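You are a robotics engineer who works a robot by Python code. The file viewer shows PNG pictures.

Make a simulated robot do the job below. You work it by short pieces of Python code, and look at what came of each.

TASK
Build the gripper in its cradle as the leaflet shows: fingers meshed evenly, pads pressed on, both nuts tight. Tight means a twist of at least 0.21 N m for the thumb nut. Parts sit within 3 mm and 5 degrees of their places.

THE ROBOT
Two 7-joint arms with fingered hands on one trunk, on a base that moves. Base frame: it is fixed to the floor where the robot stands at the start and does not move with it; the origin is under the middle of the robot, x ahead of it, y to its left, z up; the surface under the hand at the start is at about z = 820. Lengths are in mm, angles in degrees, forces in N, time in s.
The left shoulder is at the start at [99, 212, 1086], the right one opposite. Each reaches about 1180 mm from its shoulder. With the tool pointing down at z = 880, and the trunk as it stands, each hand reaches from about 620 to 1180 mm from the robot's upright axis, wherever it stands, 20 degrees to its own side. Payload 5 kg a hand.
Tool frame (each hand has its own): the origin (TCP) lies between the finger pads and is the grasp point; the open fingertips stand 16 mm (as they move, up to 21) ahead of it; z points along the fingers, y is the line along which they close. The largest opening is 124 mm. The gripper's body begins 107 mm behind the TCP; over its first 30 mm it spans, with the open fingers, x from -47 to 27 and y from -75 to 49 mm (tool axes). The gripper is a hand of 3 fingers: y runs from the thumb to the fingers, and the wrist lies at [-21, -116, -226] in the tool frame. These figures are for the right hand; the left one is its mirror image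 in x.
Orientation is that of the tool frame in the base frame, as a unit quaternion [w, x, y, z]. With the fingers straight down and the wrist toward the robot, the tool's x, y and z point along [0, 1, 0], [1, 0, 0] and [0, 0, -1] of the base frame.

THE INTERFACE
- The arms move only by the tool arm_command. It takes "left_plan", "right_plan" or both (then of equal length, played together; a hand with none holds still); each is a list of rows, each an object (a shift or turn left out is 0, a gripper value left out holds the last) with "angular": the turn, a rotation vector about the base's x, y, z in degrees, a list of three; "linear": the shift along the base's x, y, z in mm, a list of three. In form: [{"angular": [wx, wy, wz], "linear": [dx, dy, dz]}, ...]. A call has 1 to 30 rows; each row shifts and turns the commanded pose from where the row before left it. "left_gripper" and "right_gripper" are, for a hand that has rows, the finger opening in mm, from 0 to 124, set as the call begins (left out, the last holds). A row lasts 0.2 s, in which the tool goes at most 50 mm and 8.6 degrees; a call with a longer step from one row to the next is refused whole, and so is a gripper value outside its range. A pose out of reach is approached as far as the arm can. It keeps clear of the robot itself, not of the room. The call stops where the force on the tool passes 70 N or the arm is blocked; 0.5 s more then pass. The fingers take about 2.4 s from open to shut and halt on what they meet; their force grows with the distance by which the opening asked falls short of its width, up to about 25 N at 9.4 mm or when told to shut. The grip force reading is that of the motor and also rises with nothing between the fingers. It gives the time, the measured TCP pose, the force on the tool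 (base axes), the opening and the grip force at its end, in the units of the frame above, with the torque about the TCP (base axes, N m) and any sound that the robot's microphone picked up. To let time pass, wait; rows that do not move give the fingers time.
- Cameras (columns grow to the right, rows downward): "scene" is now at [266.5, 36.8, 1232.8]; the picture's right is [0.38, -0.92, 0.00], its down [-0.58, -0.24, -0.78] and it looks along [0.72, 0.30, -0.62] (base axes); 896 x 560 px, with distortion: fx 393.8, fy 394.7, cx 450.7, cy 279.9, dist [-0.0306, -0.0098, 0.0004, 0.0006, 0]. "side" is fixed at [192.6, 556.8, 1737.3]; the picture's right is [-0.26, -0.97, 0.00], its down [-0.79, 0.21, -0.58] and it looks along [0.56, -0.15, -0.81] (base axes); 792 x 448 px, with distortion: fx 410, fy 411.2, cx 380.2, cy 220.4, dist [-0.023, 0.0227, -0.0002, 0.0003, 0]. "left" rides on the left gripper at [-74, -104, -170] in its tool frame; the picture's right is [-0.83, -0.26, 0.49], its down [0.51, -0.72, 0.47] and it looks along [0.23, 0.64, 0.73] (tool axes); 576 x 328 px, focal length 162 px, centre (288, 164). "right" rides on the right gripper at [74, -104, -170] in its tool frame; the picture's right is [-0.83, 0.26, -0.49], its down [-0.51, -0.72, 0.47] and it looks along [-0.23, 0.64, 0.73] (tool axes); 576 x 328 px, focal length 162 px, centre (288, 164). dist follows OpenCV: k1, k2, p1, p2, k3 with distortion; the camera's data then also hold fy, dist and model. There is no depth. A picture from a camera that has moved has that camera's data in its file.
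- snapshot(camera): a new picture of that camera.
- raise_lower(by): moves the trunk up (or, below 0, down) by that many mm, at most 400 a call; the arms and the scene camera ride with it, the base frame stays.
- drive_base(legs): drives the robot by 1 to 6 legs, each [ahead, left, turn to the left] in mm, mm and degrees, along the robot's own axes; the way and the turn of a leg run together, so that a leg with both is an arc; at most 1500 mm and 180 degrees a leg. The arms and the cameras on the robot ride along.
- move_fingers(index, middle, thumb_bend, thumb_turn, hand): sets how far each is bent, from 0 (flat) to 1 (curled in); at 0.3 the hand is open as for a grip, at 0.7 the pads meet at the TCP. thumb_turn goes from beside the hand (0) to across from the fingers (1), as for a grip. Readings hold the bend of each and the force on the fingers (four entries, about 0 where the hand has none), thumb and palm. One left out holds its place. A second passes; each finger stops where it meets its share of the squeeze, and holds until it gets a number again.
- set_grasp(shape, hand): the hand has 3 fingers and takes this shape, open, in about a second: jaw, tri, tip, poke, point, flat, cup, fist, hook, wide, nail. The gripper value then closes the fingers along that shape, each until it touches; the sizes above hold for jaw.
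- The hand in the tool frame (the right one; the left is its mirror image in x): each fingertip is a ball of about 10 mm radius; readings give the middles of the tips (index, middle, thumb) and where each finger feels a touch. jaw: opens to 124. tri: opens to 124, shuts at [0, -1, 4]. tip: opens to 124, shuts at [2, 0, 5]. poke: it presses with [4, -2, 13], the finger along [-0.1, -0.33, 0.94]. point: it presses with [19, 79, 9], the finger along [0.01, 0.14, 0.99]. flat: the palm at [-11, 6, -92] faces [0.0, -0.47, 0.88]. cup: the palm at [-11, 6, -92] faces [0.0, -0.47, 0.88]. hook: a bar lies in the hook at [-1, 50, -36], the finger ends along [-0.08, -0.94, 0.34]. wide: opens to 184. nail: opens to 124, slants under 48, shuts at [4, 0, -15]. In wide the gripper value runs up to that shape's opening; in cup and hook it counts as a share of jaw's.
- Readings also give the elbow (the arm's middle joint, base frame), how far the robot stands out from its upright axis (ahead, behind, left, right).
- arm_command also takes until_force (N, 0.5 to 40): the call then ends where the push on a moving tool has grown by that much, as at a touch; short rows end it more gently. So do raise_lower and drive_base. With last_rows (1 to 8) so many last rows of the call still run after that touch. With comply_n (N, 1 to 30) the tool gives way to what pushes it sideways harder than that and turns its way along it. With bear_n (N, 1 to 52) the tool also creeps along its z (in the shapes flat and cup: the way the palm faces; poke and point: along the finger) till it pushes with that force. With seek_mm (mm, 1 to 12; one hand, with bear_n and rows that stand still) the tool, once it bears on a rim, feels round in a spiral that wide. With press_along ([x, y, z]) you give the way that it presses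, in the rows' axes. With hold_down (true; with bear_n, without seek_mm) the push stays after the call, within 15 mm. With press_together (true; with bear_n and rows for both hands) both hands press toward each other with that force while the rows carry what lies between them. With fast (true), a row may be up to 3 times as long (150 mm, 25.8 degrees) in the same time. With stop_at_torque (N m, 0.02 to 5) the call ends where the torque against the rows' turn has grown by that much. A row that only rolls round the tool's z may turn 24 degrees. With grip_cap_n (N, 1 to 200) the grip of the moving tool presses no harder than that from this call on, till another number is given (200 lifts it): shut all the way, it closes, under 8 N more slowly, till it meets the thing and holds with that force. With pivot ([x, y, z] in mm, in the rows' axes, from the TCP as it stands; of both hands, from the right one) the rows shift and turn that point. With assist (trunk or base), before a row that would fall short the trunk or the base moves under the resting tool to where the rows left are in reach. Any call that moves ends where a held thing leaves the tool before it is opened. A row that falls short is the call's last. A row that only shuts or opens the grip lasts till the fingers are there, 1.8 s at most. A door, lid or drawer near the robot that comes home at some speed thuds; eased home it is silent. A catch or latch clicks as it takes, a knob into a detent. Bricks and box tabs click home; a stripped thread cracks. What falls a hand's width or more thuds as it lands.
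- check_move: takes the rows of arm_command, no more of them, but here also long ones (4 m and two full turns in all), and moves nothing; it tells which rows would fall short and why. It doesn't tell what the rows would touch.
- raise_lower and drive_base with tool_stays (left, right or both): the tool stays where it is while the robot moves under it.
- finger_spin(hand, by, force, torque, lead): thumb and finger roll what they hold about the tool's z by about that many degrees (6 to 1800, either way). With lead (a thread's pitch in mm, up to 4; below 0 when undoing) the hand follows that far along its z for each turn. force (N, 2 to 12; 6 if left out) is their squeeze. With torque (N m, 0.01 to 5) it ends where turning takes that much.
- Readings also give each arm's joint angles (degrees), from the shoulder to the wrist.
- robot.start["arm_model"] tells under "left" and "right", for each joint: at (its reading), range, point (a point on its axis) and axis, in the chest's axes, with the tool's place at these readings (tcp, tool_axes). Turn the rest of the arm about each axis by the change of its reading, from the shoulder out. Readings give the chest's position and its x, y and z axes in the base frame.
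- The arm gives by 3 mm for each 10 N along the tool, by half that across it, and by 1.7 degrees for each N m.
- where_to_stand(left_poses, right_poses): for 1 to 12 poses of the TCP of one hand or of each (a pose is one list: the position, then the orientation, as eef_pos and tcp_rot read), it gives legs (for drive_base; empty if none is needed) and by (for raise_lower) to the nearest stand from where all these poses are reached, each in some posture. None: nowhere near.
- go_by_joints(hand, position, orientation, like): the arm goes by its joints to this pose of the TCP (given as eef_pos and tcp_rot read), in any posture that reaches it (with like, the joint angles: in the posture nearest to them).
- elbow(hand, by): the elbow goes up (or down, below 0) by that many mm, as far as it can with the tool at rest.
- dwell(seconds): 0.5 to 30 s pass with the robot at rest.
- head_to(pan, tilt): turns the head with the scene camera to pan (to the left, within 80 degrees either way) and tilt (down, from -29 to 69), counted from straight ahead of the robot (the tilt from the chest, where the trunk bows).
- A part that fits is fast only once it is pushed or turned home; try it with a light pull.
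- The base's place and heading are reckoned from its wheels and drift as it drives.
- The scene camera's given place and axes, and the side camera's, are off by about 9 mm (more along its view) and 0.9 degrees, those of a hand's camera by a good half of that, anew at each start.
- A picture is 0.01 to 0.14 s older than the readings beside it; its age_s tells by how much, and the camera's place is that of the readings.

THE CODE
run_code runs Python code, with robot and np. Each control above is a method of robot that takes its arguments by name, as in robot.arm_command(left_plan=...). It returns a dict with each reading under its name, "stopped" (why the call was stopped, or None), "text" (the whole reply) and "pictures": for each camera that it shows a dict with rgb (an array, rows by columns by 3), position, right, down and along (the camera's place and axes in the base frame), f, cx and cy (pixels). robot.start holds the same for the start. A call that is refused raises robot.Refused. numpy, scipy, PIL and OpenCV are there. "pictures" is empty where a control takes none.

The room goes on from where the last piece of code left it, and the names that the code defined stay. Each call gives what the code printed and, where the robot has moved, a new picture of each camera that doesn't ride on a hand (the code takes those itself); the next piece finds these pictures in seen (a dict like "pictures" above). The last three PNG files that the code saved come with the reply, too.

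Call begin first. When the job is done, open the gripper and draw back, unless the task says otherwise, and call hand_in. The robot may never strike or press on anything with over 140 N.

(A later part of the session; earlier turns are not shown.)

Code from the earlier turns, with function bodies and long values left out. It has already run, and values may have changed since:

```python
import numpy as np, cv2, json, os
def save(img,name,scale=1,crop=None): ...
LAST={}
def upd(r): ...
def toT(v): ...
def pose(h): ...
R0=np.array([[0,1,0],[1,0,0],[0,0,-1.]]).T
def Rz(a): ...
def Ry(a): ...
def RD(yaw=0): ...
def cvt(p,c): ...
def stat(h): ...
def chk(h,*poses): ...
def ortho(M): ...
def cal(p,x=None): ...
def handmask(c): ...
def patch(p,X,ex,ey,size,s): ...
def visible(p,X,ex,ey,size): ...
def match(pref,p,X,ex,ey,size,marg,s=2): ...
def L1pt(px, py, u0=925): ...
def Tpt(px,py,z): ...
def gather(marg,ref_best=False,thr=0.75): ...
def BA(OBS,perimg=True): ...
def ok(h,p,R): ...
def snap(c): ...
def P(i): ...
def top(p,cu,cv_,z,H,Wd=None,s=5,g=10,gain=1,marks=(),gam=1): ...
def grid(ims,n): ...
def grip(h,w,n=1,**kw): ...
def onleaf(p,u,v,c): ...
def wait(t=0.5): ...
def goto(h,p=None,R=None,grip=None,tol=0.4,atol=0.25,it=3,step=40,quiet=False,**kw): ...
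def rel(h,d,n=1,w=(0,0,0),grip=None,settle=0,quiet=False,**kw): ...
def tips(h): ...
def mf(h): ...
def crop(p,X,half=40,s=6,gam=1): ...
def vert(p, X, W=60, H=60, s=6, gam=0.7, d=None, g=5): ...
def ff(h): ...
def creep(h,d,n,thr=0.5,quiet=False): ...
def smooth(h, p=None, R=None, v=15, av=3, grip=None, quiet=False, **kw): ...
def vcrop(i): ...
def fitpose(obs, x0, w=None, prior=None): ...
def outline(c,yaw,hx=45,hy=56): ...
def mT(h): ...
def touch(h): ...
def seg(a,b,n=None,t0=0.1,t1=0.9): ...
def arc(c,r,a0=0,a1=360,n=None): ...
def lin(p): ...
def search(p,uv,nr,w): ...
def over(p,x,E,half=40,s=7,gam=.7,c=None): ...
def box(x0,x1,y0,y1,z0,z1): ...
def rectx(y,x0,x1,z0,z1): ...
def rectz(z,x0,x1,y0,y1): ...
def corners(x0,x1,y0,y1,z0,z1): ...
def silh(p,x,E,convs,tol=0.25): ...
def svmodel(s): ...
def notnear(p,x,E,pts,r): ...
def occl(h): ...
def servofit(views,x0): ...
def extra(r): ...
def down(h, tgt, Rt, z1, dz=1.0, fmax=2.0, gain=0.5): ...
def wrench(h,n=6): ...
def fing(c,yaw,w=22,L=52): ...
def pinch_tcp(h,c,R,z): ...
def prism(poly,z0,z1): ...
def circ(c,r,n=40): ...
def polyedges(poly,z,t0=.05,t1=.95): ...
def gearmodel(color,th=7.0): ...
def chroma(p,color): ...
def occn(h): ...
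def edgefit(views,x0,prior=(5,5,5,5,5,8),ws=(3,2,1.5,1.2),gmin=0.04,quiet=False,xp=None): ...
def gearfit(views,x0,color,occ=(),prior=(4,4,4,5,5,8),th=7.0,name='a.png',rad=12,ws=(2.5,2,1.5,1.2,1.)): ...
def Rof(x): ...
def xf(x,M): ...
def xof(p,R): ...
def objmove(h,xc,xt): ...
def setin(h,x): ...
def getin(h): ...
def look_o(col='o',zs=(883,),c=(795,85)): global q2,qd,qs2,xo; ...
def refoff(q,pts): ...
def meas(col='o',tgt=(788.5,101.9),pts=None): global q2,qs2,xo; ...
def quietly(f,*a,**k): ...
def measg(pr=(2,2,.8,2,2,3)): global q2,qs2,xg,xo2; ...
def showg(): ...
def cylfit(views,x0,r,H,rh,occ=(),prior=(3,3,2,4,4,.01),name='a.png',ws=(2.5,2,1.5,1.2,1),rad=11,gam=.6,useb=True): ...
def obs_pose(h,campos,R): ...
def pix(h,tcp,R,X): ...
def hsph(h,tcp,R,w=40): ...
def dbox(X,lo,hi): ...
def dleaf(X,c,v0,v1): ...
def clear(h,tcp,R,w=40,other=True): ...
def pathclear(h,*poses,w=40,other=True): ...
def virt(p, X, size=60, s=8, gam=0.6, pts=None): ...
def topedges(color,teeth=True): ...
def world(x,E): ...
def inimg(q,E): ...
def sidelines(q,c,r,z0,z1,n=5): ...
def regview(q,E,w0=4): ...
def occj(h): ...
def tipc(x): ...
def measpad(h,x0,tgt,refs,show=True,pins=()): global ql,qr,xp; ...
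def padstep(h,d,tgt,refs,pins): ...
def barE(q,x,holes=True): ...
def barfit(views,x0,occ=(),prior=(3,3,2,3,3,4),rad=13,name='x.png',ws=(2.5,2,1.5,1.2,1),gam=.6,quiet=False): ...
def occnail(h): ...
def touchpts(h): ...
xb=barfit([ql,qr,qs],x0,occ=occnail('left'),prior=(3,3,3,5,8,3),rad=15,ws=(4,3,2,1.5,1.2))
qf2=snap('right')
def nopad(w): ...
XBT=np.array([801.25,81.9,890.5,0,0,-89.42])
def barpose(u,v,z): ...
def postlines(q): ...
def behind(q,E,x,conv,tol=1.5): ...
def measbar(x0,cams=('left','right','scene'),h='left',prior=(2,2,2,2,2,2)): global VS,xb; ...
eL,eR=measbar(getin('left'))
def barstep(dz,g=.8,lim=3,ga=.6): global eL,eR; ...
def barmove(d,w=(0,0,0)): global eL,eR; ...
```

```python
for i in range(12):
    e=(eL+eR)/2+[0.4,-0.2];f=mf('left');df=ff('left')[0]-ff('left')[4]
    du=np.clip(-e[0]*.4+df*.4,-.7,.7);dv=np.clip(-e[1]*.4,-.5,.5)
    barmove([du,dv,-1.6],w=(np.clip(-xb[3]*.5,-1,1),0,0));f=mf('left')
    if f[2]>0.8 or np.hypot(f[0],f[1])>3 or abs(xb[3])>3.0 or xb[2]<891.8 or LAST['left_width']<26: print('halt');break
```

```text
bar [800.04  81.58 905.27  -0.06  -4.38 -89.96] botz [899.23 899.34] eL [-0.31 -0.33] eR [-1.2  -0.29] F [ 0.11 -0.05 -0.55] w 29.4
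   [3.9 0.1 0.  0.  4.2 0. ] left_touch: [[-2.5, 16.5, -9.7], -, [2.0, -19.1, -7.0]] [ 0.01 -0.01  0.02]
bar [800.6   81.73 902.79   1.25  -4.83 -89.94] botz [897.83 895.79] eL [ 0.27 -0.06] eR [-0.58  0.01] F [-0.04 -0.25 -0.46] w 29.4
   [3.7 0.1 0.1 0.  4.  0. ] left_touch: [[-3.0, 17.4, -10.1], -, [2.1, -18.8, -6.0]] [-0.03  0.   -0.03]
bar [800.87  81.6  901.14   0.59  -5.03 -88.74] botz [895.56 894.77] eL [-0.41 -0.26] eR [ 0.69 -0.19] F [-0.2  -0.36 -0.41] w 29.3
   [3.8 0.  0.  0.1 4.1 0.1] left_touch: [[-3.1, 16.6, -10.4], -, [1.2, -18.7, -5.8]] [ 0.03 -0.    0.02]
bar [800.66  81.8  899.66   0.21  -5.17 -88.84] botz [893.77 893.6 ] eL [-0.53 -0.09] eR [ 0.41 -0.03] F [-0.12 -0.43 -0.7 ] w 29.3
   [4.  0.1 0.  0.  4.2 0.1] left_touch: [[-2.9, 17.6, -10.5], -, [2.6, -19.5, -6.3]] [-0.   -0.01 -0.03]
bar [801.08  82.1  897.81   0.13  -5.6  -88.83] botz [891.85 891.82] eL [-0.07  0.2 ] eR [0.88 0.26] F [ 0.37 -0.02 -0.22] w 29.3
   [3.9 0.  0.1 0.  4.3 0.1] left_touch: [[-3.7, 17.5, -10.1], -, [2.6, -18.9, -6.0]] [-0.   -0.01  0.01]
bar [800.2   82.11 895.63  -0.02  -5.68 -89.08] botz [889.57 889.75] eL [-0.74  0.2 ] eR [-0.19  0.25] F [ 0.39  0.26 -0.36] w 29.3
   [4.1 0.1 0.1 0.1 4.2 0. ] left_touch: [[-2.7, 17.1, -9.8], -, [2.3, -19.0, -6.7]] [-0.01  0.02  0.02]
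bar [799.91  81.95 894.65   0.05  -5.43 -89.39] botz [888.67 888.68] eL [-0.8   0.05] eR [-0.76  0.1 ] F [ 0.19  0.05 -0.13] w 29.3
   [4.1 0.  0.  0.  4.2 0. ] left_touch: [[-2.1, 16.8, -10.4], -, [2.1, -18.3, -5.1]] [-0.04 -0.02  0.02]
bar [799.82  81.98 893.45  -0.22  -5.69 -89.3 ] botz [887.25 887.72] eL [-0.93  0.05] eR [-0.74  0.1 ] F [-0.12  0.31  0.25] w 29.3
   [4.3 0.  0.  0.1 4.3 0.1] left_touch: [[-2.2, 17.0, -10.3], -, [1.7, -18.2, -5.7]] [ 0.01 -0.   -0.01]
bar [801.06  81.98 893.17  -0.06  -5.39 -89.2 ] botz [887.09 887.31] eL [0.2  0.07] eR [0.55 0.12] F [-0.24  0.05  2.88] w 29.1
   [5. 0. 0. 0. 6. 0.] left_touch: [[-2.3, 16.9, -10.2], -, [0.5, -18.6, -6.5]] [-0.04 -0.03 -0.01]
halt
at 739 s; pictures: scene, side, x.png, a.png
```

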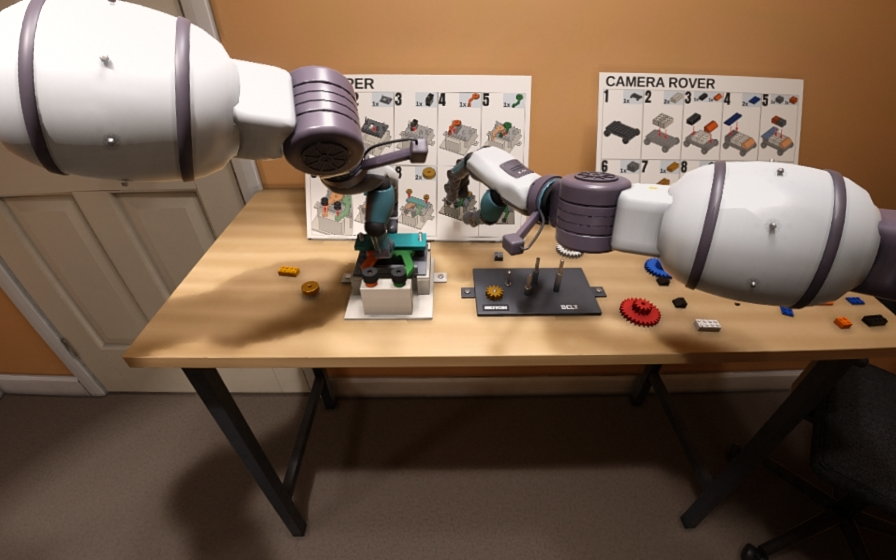

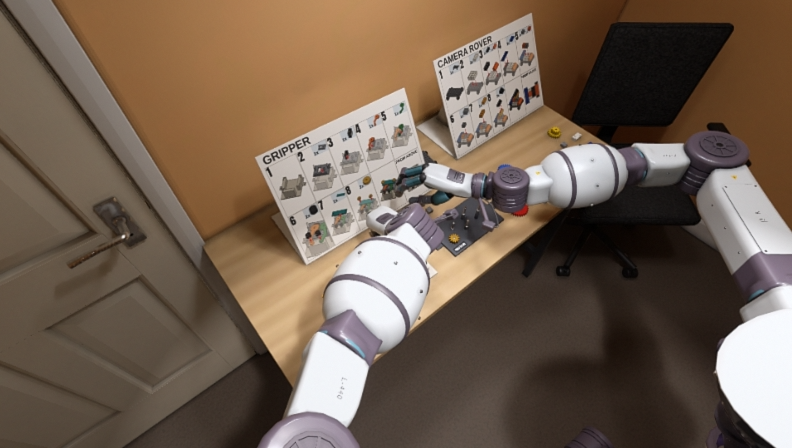

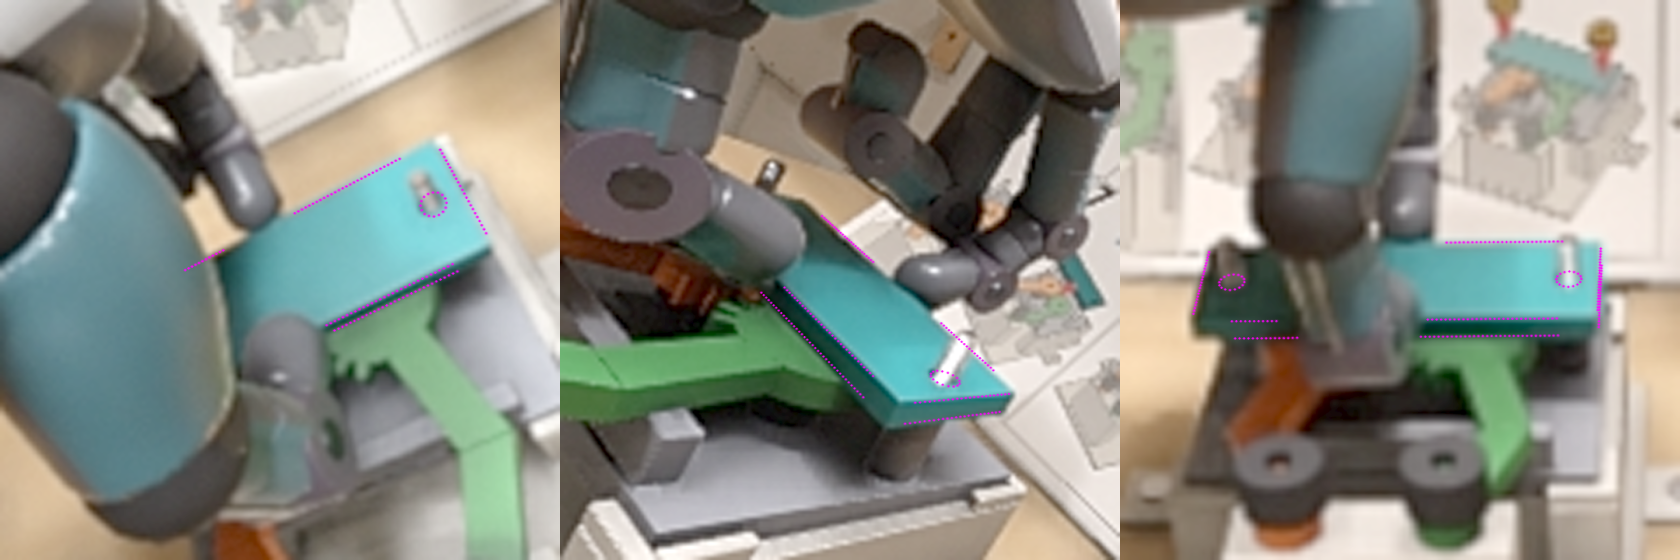

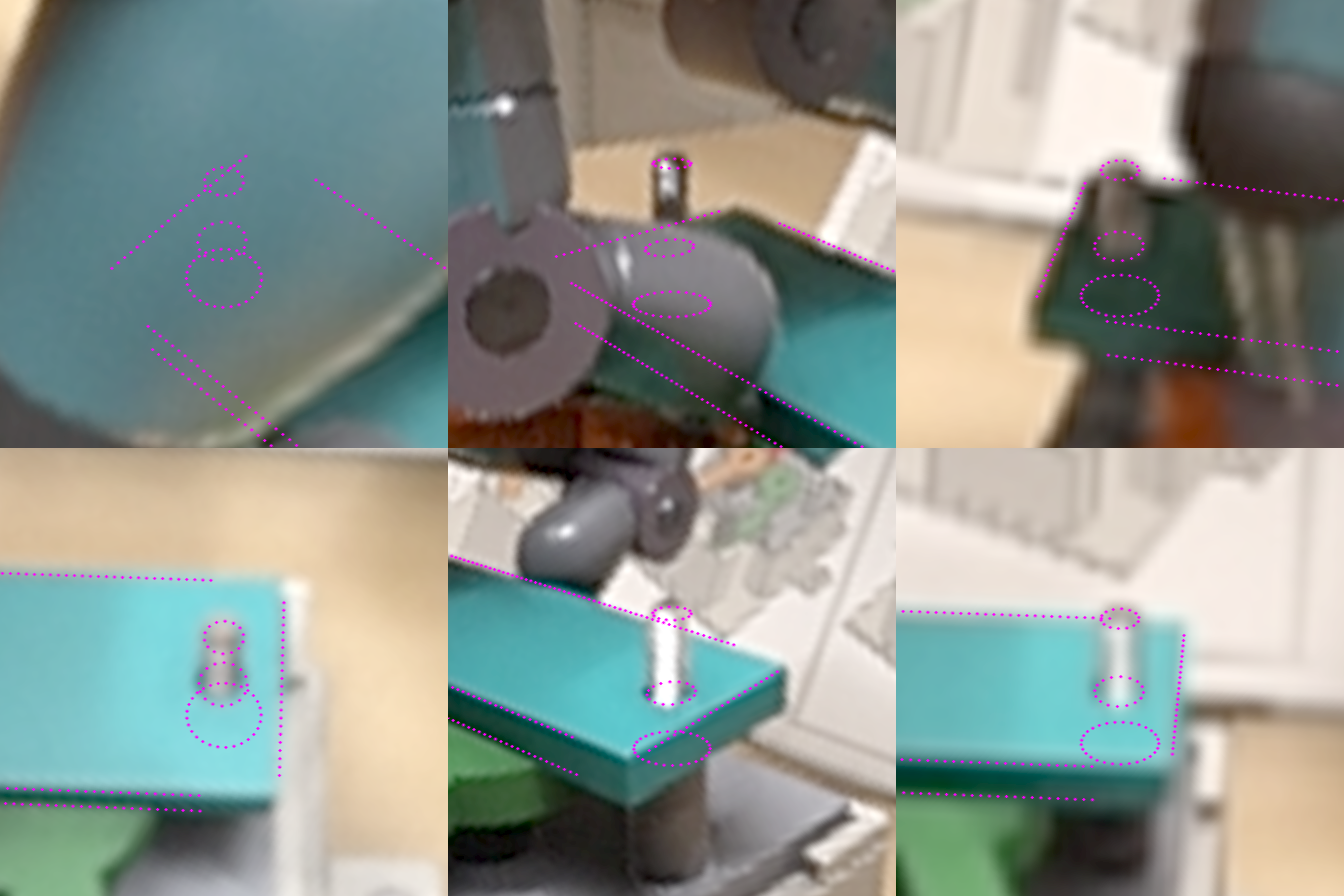

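```python
rel('left',[0,0,2.0],settle=3);print(mf('left'))
for w in (33,37,42):
    grip('left',w,3);print(w,LAST['left_width'],pose('left')[0],mf('left'),ff('left'))
smooth('left',pose('left')[0]+[0,0,50],v=6)
wait(.5)
eL,eR=measbar(XBT,prior=(2,2,3,3,3,2))
```

```text
left p [801.55  87.16 884.  ] yaw 0.8 tilt 4.5 F [-0.12 -0.82 -0.1 ] T [-0.02  0.04 -0.01] w 29.1 g 5.0 ff [4.0, 0.1, 0.0, 0.1, 4.1, 0.1] stop None
[-0.04 -0.55  0.  ]
33 32.4 [801.59  87.25 884.  ] [-0.3   0.09 -0.13] [0.  0.1 0.1 0.1 0.  0. ]
37 35.9 [801.59  87.25 884.  ] [-0.25 -0.21  0.02] [0.  0.1 0.  0.  0.  0. ]
42 41.4 [801.55  87.16 884.  ] [-0.07  0.09 -0.05] [0.1 0.  0.  0.1 0.  0. ]
left p [800.89  87.65 933.4 ] yaw 0.7 tilt 4.4 F [ 0.44 -0.51  0.3 ] T [ 0.   -0.02  0.02] w 41.4 g 0.1 ff [0.0, 0.0, 0.1, 0.0, 0.0, 0.0] stop None
bar [801.6   82.66 892.53   0.63  -1.42 -87.92] botz [887.01 886.06] eL [-0.74  0.79] eR [1.72 0.9 ] F [-0.21 -0.07  0.12] w 41.4
at 746 s; pictures: scene, side, x.png, a.png
```

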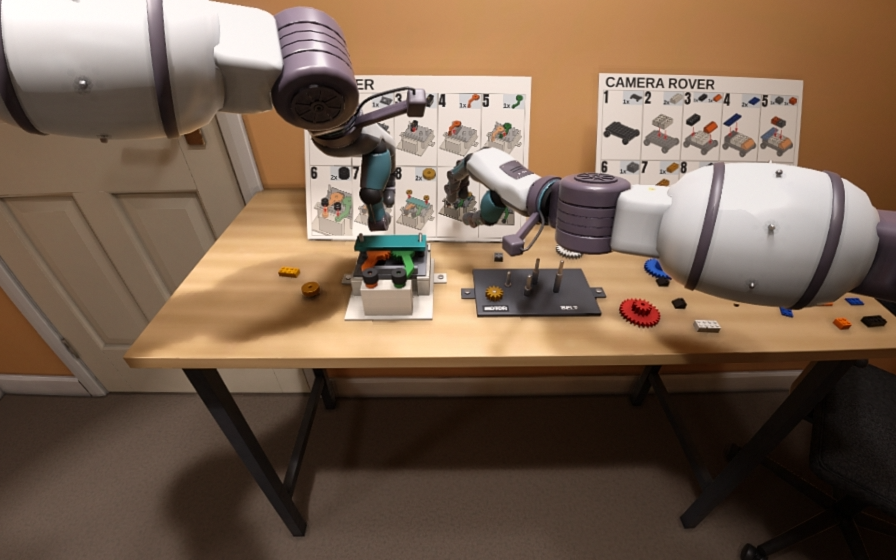

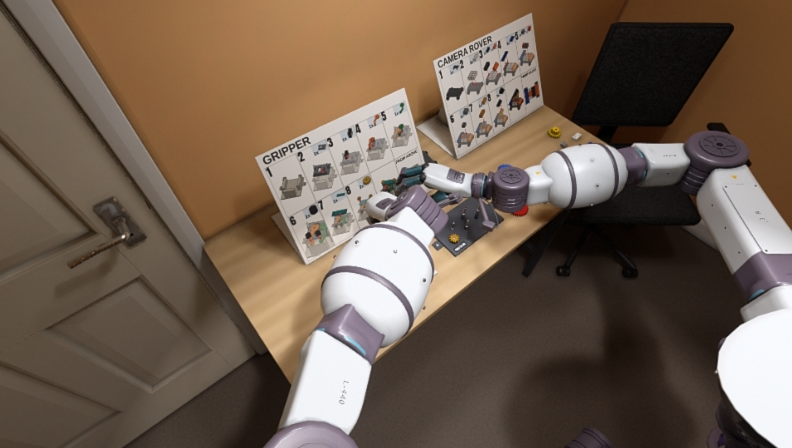

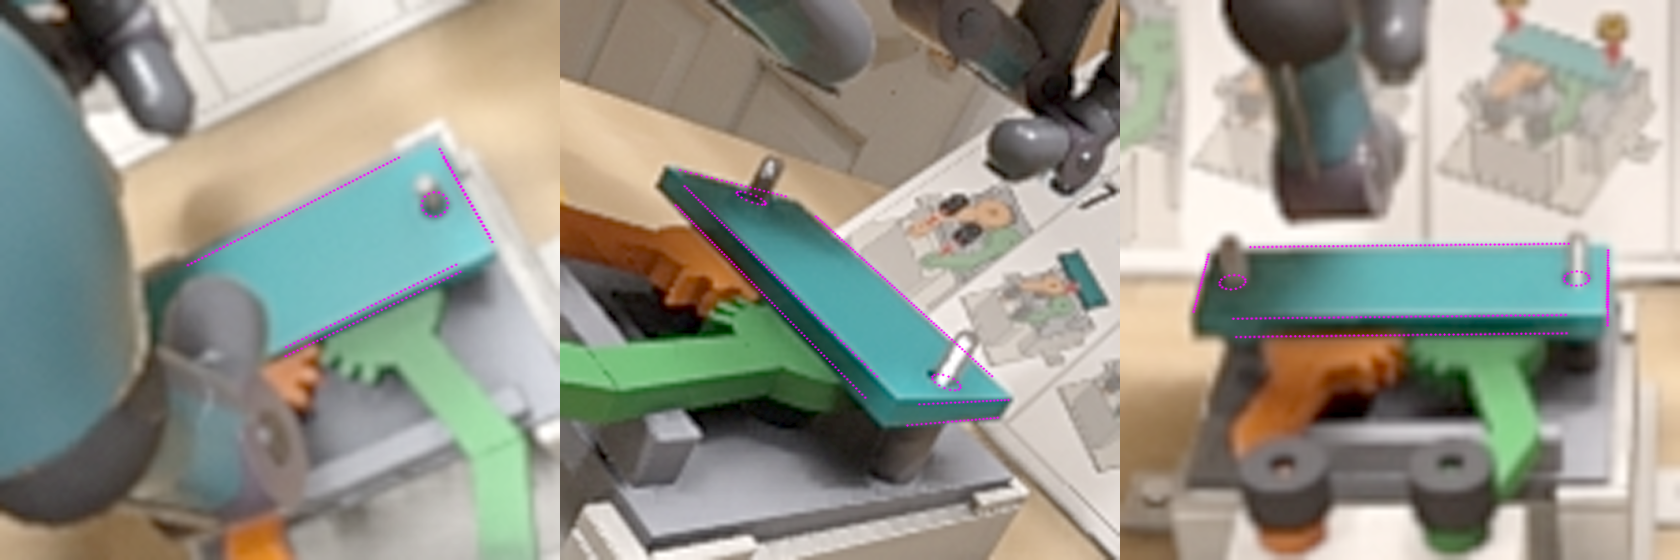

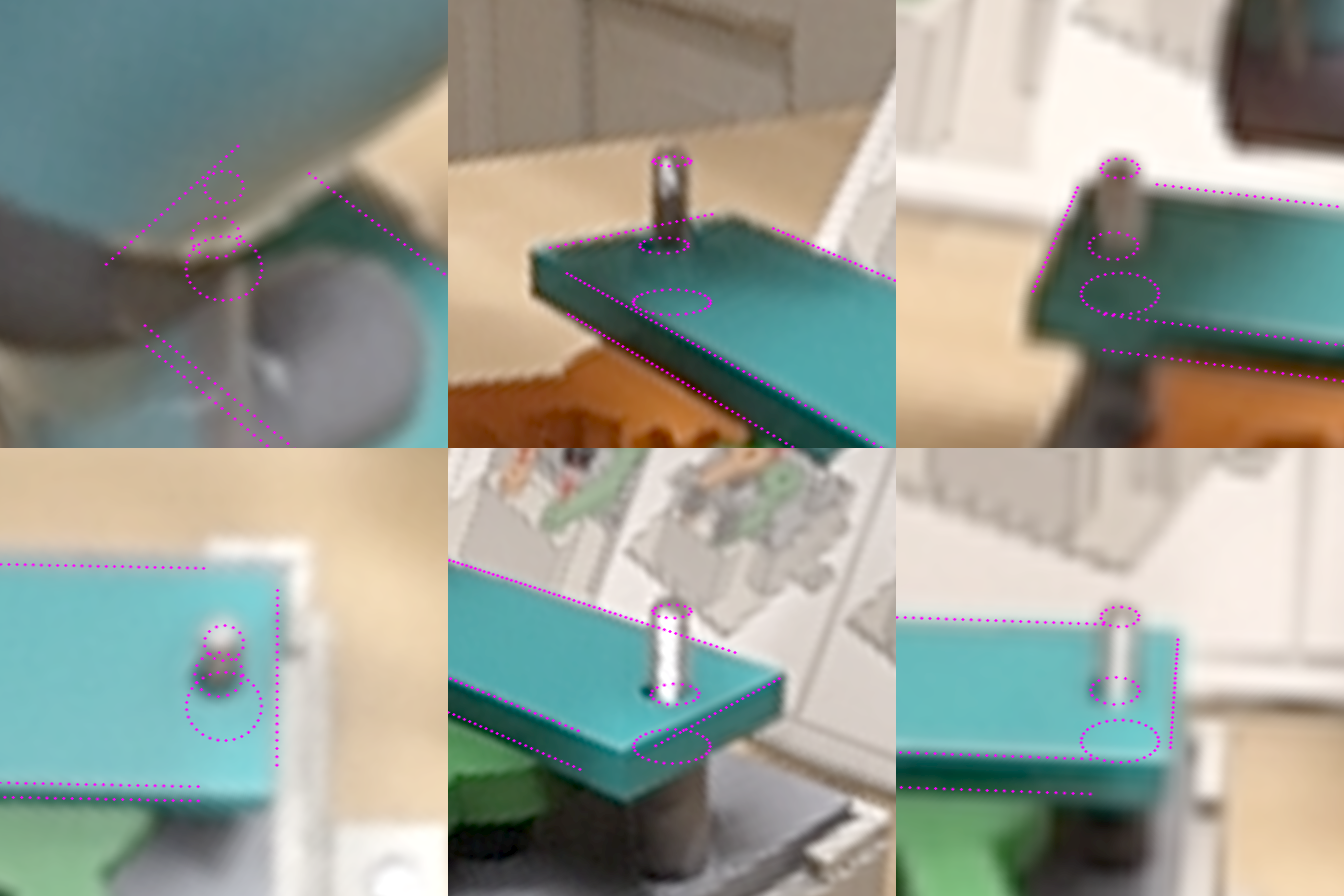

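```python
for i in range(2): xb=barfit(VS,xb,occ=occnail('left'),prior=(2,2,3,3,3,2),rad=16,ws=(2,1.5,1.2,1))
for a,yw,cp in ((55,-45,(700,265,915)),(55,-30,(690,240,915)),(52,-35,(700,250,920)),(58,-35,(700,250,912))):
    R=Rz(yw)@Ry(-a)@R0;p=obs_pose('left',cp,R);print(a,yw,p,clear('left',p,R,40),pix('left',p,R,[801,129,888]),pix('left',p,R,[710,101,888]),ok('left',p,R))
```

```text
x [801.67  82.79 892.47   0.68  -1.44 -87.81] sd [0.35 0.28 0.33 0.18 0.26 0.3 ] medres px 0.28 off [-0.11 -0.57 -0.24  0.04 -0.03  0.11]
x [801.69  82.8  892.46   0.69  -1.44 -87.82] sd [0.35 0.28 0.33 0.18 0.26 0.3 ] medres px 0.28 off [-0.11 -0.57 -0.24  0.04 -0.02  0.12]
left hand would fall short: row 1 (row 1: joint 1 at its end (1 is at the shoulder); short by 19.0 mm and 10.0 degrees; another posture of the arm reaches the last pose; with assist the robot looks for a place from which the rows are in reach)
55 -45 [892.97 176.68 902.68] {'table': (42, 0), 'cradle': (39, 0), 'leaf1': (31, 9), 'leaf2': (446, 5), 'wall': (224, 9), 'other': (144, 5)} [368.53 170.23 153.19] [528.31 100.2   90.84] False
55 -30 [899.26 204.63 902.68] {'table': (42, 0), 'cradle': (61, 0), 'leaf1': (26, 9), 'leaf2': (474, 5), 'wall': (217, 9), 'other': (175, 5)} [391.03 161.88 134.14] [657.93  60.42  55.55] True
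left hand would fall short: row 1 (row 1: joint 1 at its end (1 is at the shoulder); short by 6.0 mm and 2.0 degrees; another posture of the arm reaches the last pose; with assist the robot looks for a place from which the rows are in reach)
52 -35 [904.63 197.05 897.29] {'table': (38, 0), 'cradle': (59, 0), 'leaf1': (17, 9), 'leaf2': (464, 5), 'wall': (211, 9), 'other': (167, 5)} [388.82 158.43 136.23] [636.43  63.22  62.27] False
58 -35 [905.69 196.32 910.11] {'table': (48, 1), 'cradle': (59, 0), 'leaf1': (26, 9), 'leaf2': (466, 5), 'wall': (212, 9), 'other': (167, 5)} [395.5  166.71 132.57] [654.62  62.57  59.25] True
at 746 s; pictures: scene, side, x.png
```

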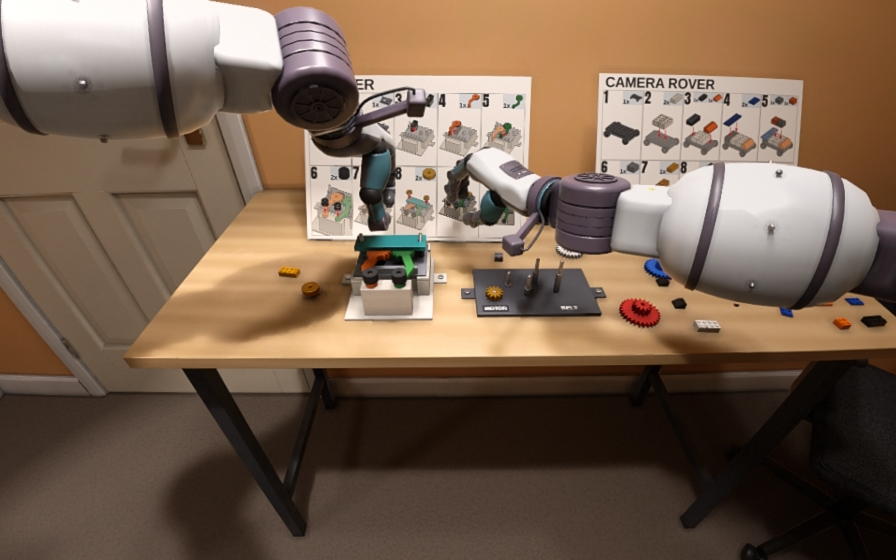

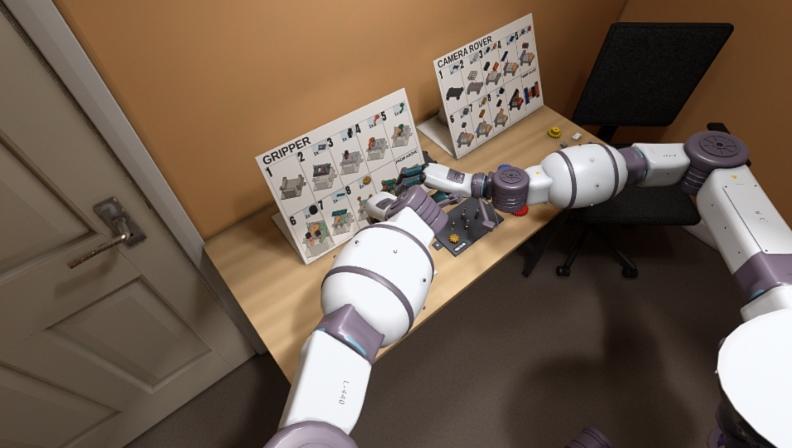

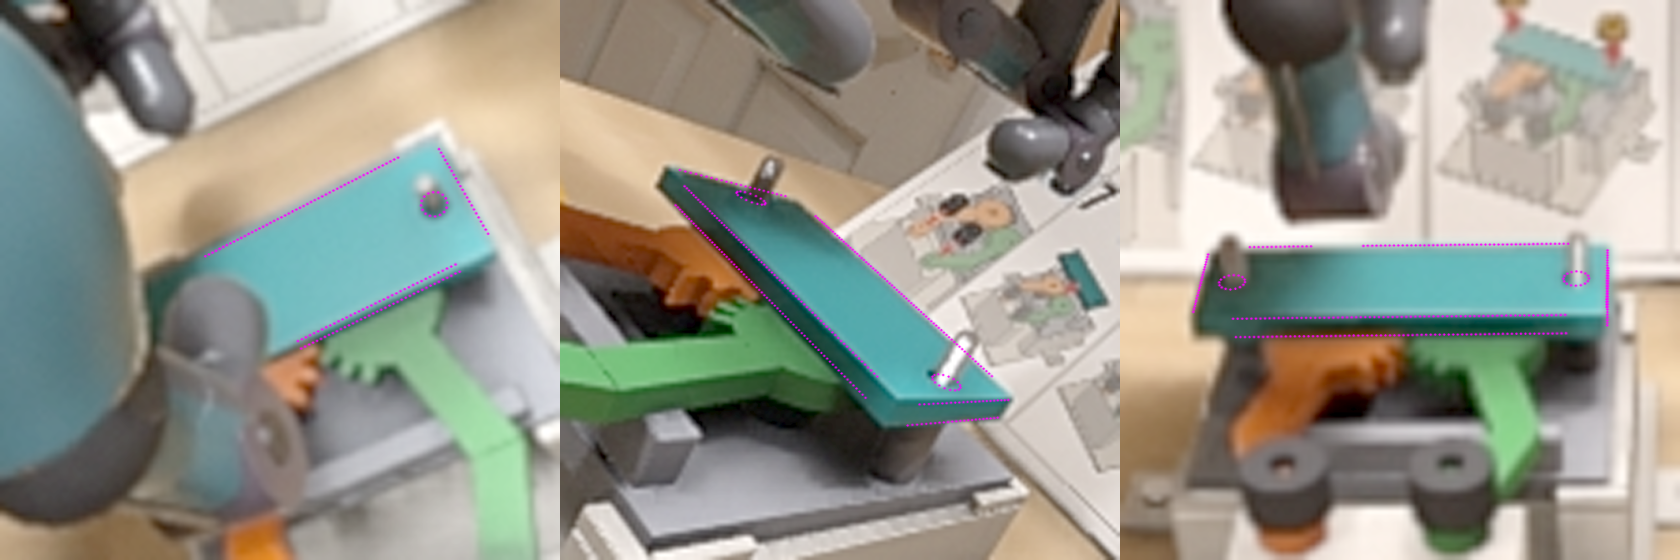

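```python
RLL=Rz(-28)@Ry(-57)@R0;PLL=obs_pose('left',(645,225,912),RLL)
print(PLL,clear('left',PLL,RLL,40),pix('left',PLL,RLL,[801,129,888]),pix('left',PLL,RLL,[710,101,888]),pix('left',PLL,RLL,[710,61,888]))
l1=(np.array([800,120,975.]),pose('left')[1]);l2=(np.array([810,250,985.]),Rz(-10)@Ry(-20)@R0);l3=(PLL+[-10,30,60],RLL);l4=(PLL,RLL)
c=pathclear('left',l1,l2,l3,l4,w=40);r=chk('left',l1,l2,l3,l4)
if 'every row is in reach' in r['text'] and c>0:
    for c in (l1,l2,l3,l4): smooth('left',*c,v=12,av=3);print(toT(LAST['left_elbow']) if 'left_elbow' in LAST else '')
    ql=snap('left');save(ql['rgb'],'b.png',2)
    save(np.hstack([vert(ql,[801,129,865],70,50,11),vert(ql,[710,85,868],70,50,11)]),'a.png')
```

```text
[855.64 196.81 906.63] {'table': (46, 1), 'cradle': (29, 5), 'leaf1': (67, 9), 'leaf2': (476, 5), 'wall': (262, 9), 'other': (168, 5)} [355.27 178.45 169.65] [483.91 128.91  89.57] [520.35 103.14  99.49]
{'table': (46, 1), 'cradle': (4, 9), 'leaf1': (67, 9), 'leaf2': (389, 6), 'wall': (262, 9), 'other': (77, 6)}
every row is in reach
left fingertips at the last pose, as now bent (base frame): [[720.0, 506.0, 941.0], [667.0, 528.0, 935.0], [684.0, 510.0, 890.0]]
left p [800.37 119.72 975.6 ] yaw 0.7 tilt 4.4 F [ 0.7 -0.4  0.3] T [ 0.01 -0.01 -0.02] w 41.4 g 0.0 ff [0.0, 0.0, 0.0, 0.1, 0.1, 0.0] stop None
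[ 428.77  512.48 1255.2 ]
left p [810.99 251.67 985.5 ] yaw -9.7 tilt 20.1 F [ 0.05  0.63 -0.4 ] T [-0.   -0.01  0.  ] w 41.6 g 0.0 ff [0.0, 0.1, 0.1, 0.1, 0.1, 0.0] stop None
[ 323.28  621.81 1196.5 ]
left p [845.94 226.07 966.6 ] yaw -27.9 tilt 56.8 F [ 0.02 -0.22 -0.5 ] T [-0.    0.02  0.03] w 41.6 g 0.1 ff [0.0, 0.0, 0.0, 0.1, 0.0, 0.0] stop None
[ 297.48  644.9  1047.7 ]
left p [854.8  194.54 906.5 ] yaw -28.1 tilt 57.2 F [-0.12  0.48  0.2 ] T [ 0.   -0.02  0.03] w 41.6 g 0.1 ff [0.0, 0.0, 0.0, 0.0, 0.0, 0.0] stop None
[ 343.16  627.4  1067.7 ]
at 759 s; pictures: scene, side, b.png, a.png
```

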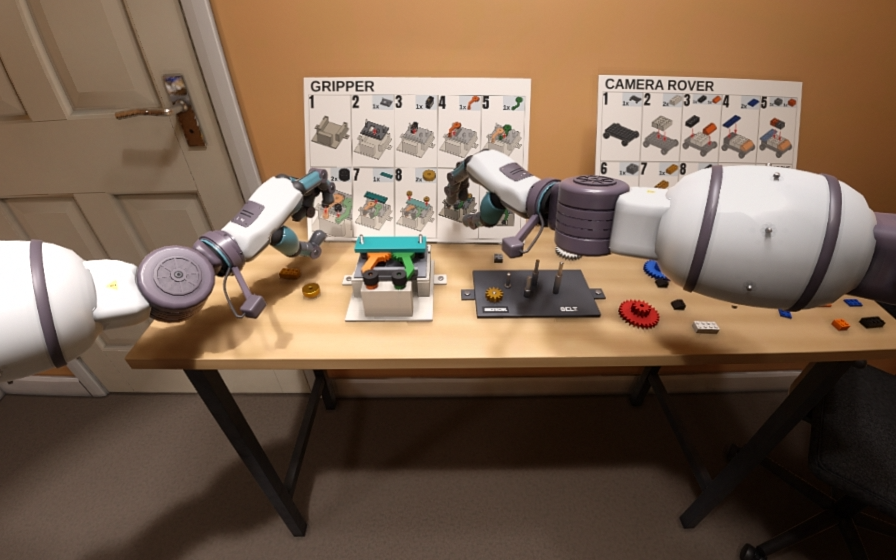

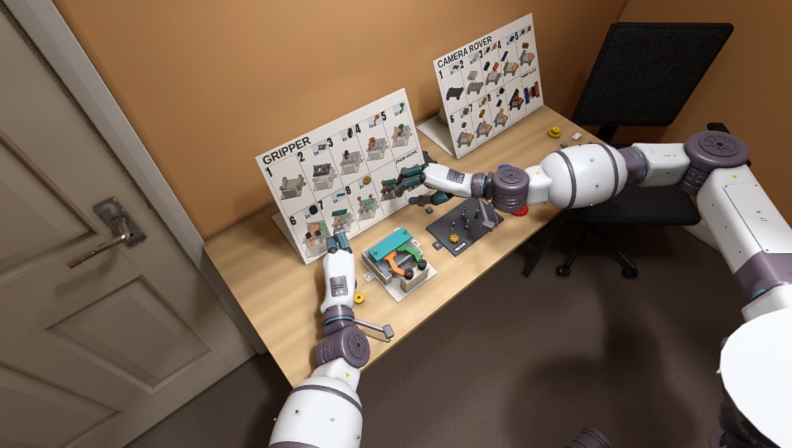

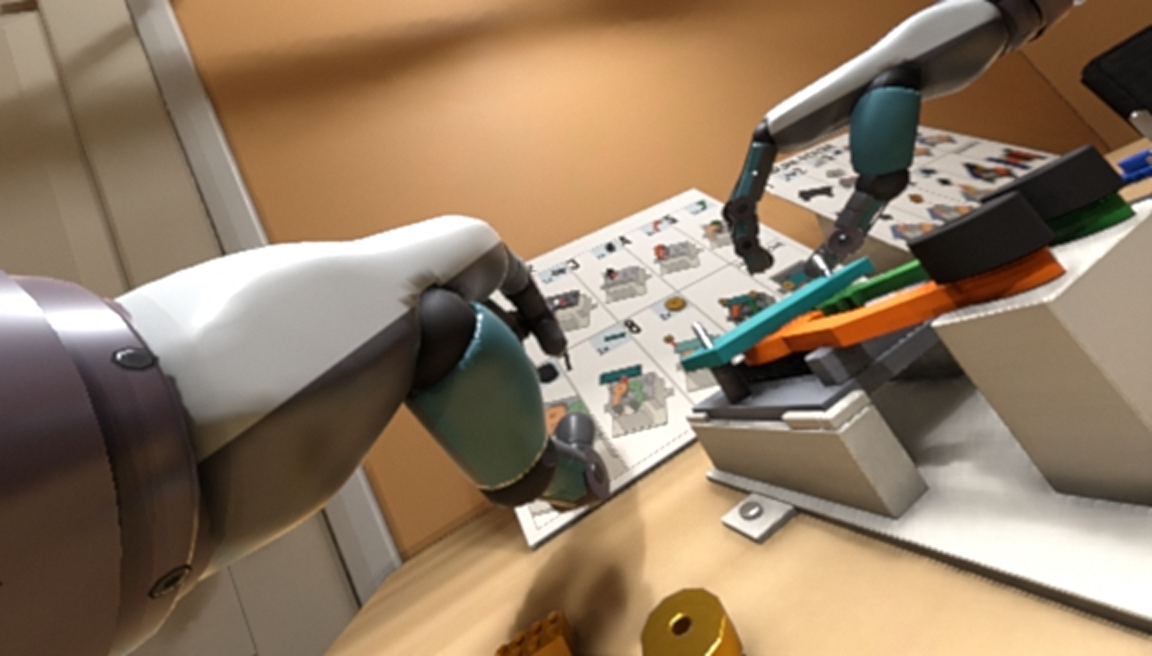

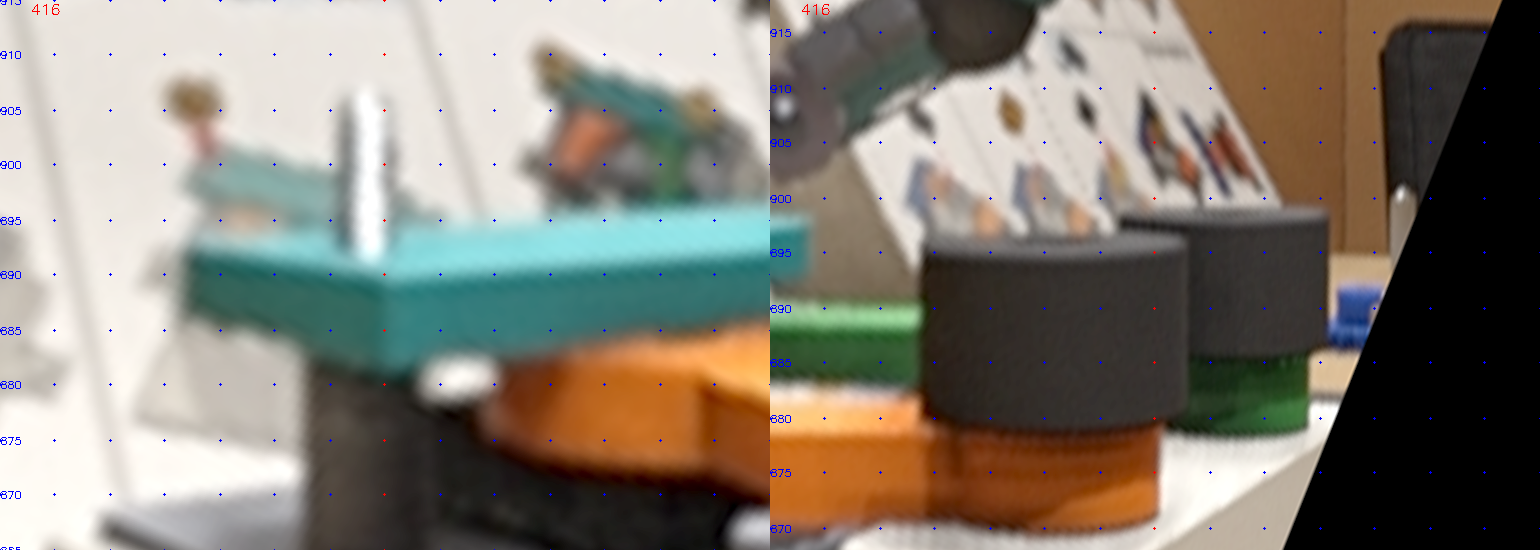

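```python
qlow=ql
smooth('left',*l3,v=12,av=3);qn1=snap('left')
smooth('left',[790,245,950],Rz(-10)@Ry(-20)@R0,v=12,av=3);qn2=snap('left')
smooth('left',[762,218,900],RD(0),v=12,av=3)
upd(robot.set_grasp(shape='tip',hand='left'))
grip('left',40,10,grip_cap_n=200);stat('left');print(LAST['left_fingertips'])
ql=snap('left');qs=snap('scene');qr=snap('right')
save(np.vstack([np.hstack([top(q,760,215.6,830.6,50,50,s=8,gam=.7) for q in (qn1,qn2,ql,qs)]),np.hstack([vert(q,[760,215.6,805],50,50,s=8,gam=.7) for q in (qlow,qn1,qs,qf2)])]),'a.png')
```

```text
left p [846.77 228.86 967.3 ] yaw -28.1 tilt 57.2 F [ 0.28  0.42 -0.7 ] T [ 0.   -0.02 -0.01] w 41.6 g 0.1 ff [0.0, 0.1, 0.1, 0.0, 0.0, 0.0] stop None
left p [788.94 244.49 951.5 ] yaw -10.0 tilt 19.7 F [ 0.41 -0.06 -0.6 ] T [ 0.02 -0.04  0.01] w 41.6 g 0.1 ff [0.0, 0.1, 0.0, 0.1, 0.0, 0.1] stop None
left p [761.91 218.59 899.3 ] yaw -0.0 tilt 0.2 F [-0.19 -0.46  0.4 ] T [-0.01 -0.03  0.  ] w 41.6 g 0.2 ff [0.0, 0.1, 0.1, 0.0, 0.0, 0.0] stop None
left p [761.95 218.68 899.2 ] yaw -0.0 tilt 0.2 F [-0.54  0.01  0.2 ] T [-0.    0.02  0.03] w 40.0 g 0.1 ff [0.0, 0.1, 0.1, 0.1, 0.0, 0.1] stop None
[[-1.2, 28.9, 5.0], [13.5, -3.4, -56.9], [0.6, -31.0, 3.9]]
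at 773 s; pictures: scene, side, a.png
```

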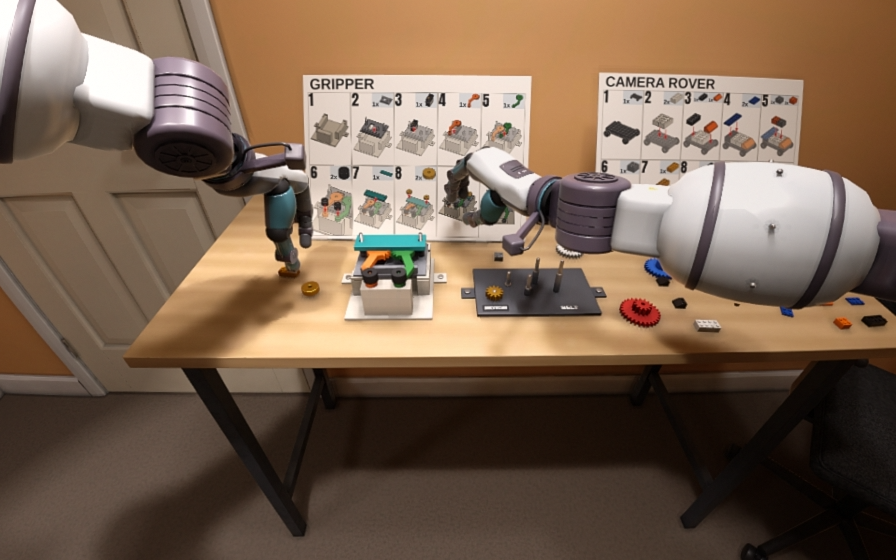

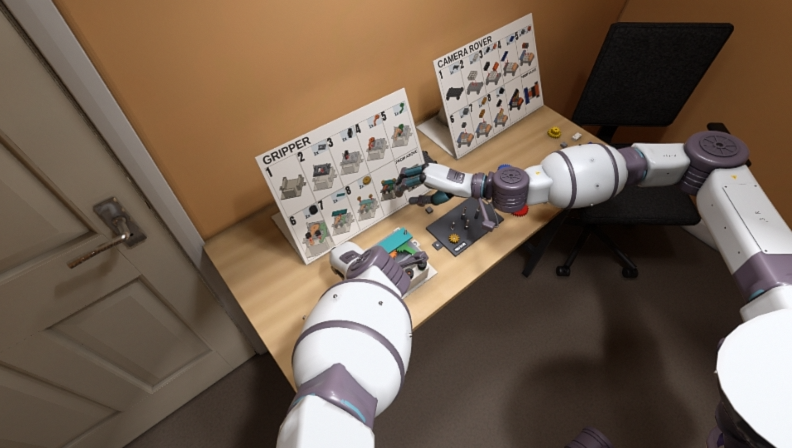

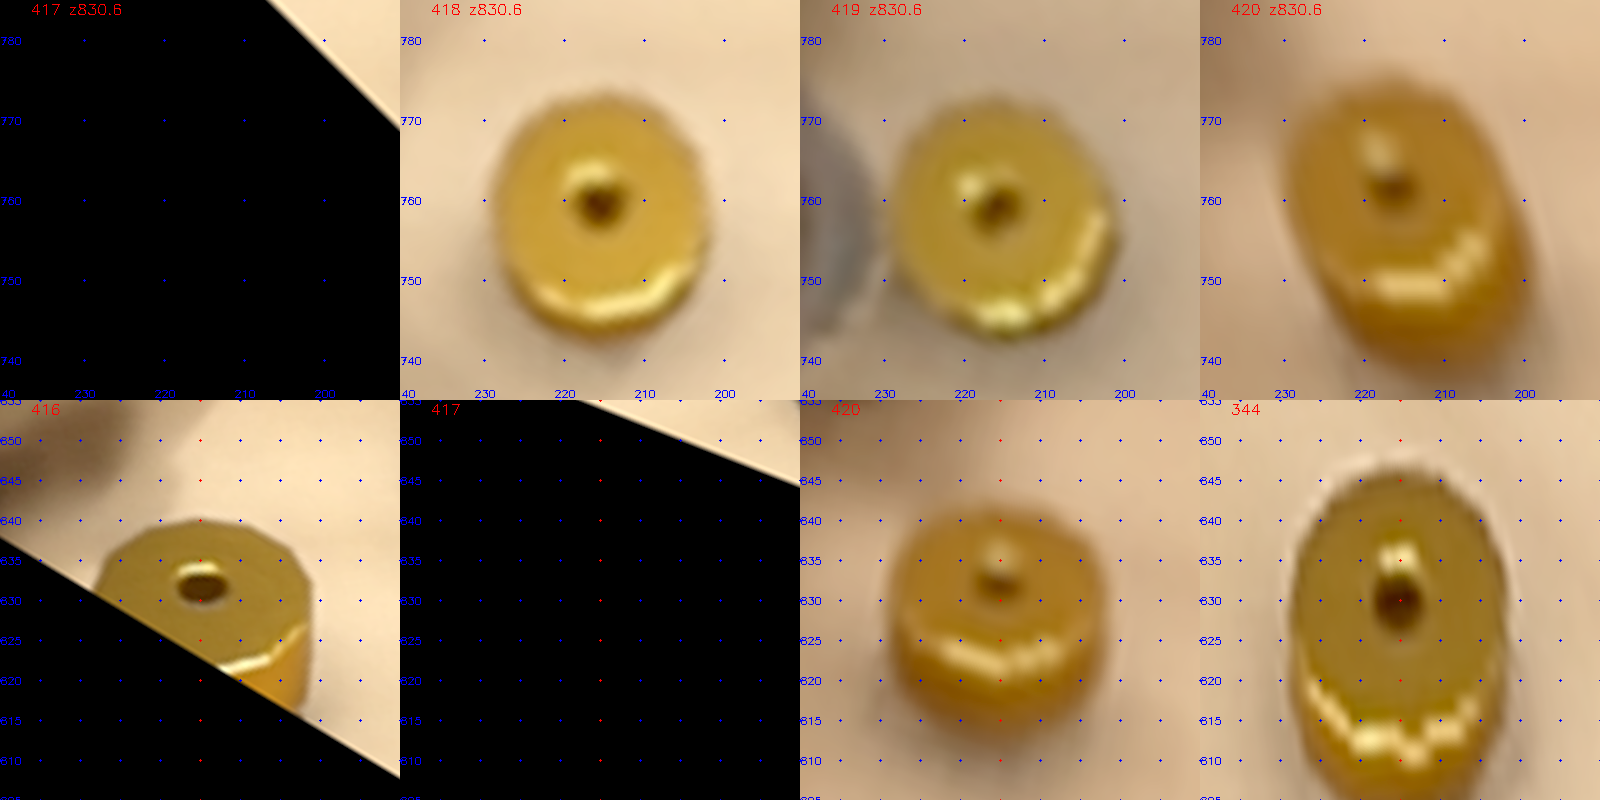

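```python
NR,NH=13.4,11.5
xn=cylfit([qn2,ql,qs,qf2],[759.8,215.7,831.5,0,0,0],NR,NH,3.0,prior=(3,3,1,.1,.1,.01),occ=[],name='x.png');print(xn)
upd(robot.set_grasp(shape='nail',hand='left'))
grip('left',38,10);print(LAST['left_fingertips'])
Rn=Rz(0)@Ry(-1.5)@R0
pn=pinch_tcp('left',xn,Rn,840)+[-0.4,0,0]
goto('left',pn,Rn,it=2,step=15);print(tips('left'))
ql=snap('left');qs=snap('scene')
xn1=cylfit([ql,qs],xn,NR,NH,3.0,prior=(3,3,.3,.1,.1,.01),occ=occnail('left'),name='a.png');print(xn1)
```

```text
x [759.33 215.48 831.78   0.    -0.01   0.  ] sd [0.37 0.29 0.57 0.1  0.1  0.01] medres px 0.30 off [-0.01  0.05 -0.02  0.15 -0.06 -0.13  0.15  0.1 ]
[759.33 215.48 831.78   0.    -0.01   0.  ]
[[-3.6, 28.3, -15.0], [12.9, -4.0, -56.5], [-2.4, -30.2, -17.4]]
left p [760.04 219.04 839.3 ] yaw 0.1 tilt 1.5 F [-0.34  1.01  0.9 ] T [-0.   -0.03 -0.04] w 38.3 g 0.2 ff [0.0, 0.0, 0.0, 0.1, 0.0, 0.0] stop None
[[787.93 215.54 855.06]
 [754.52 232.15 895.62]
 [729.39 216.66 855.9 ]]
x [760.65 215.46 831.81   0.01  -0.02   0.  ] sd [0.51 0.37 0.29 0.1  0.1  0.01] medres px 0.27 off [ 0.07 -0.06 -0.13 -0.03]
[760.65 215.46 831.81   0.01  -0.02   0.  ]
at 781 s; pictures: scene, side, x.png, a.png
```

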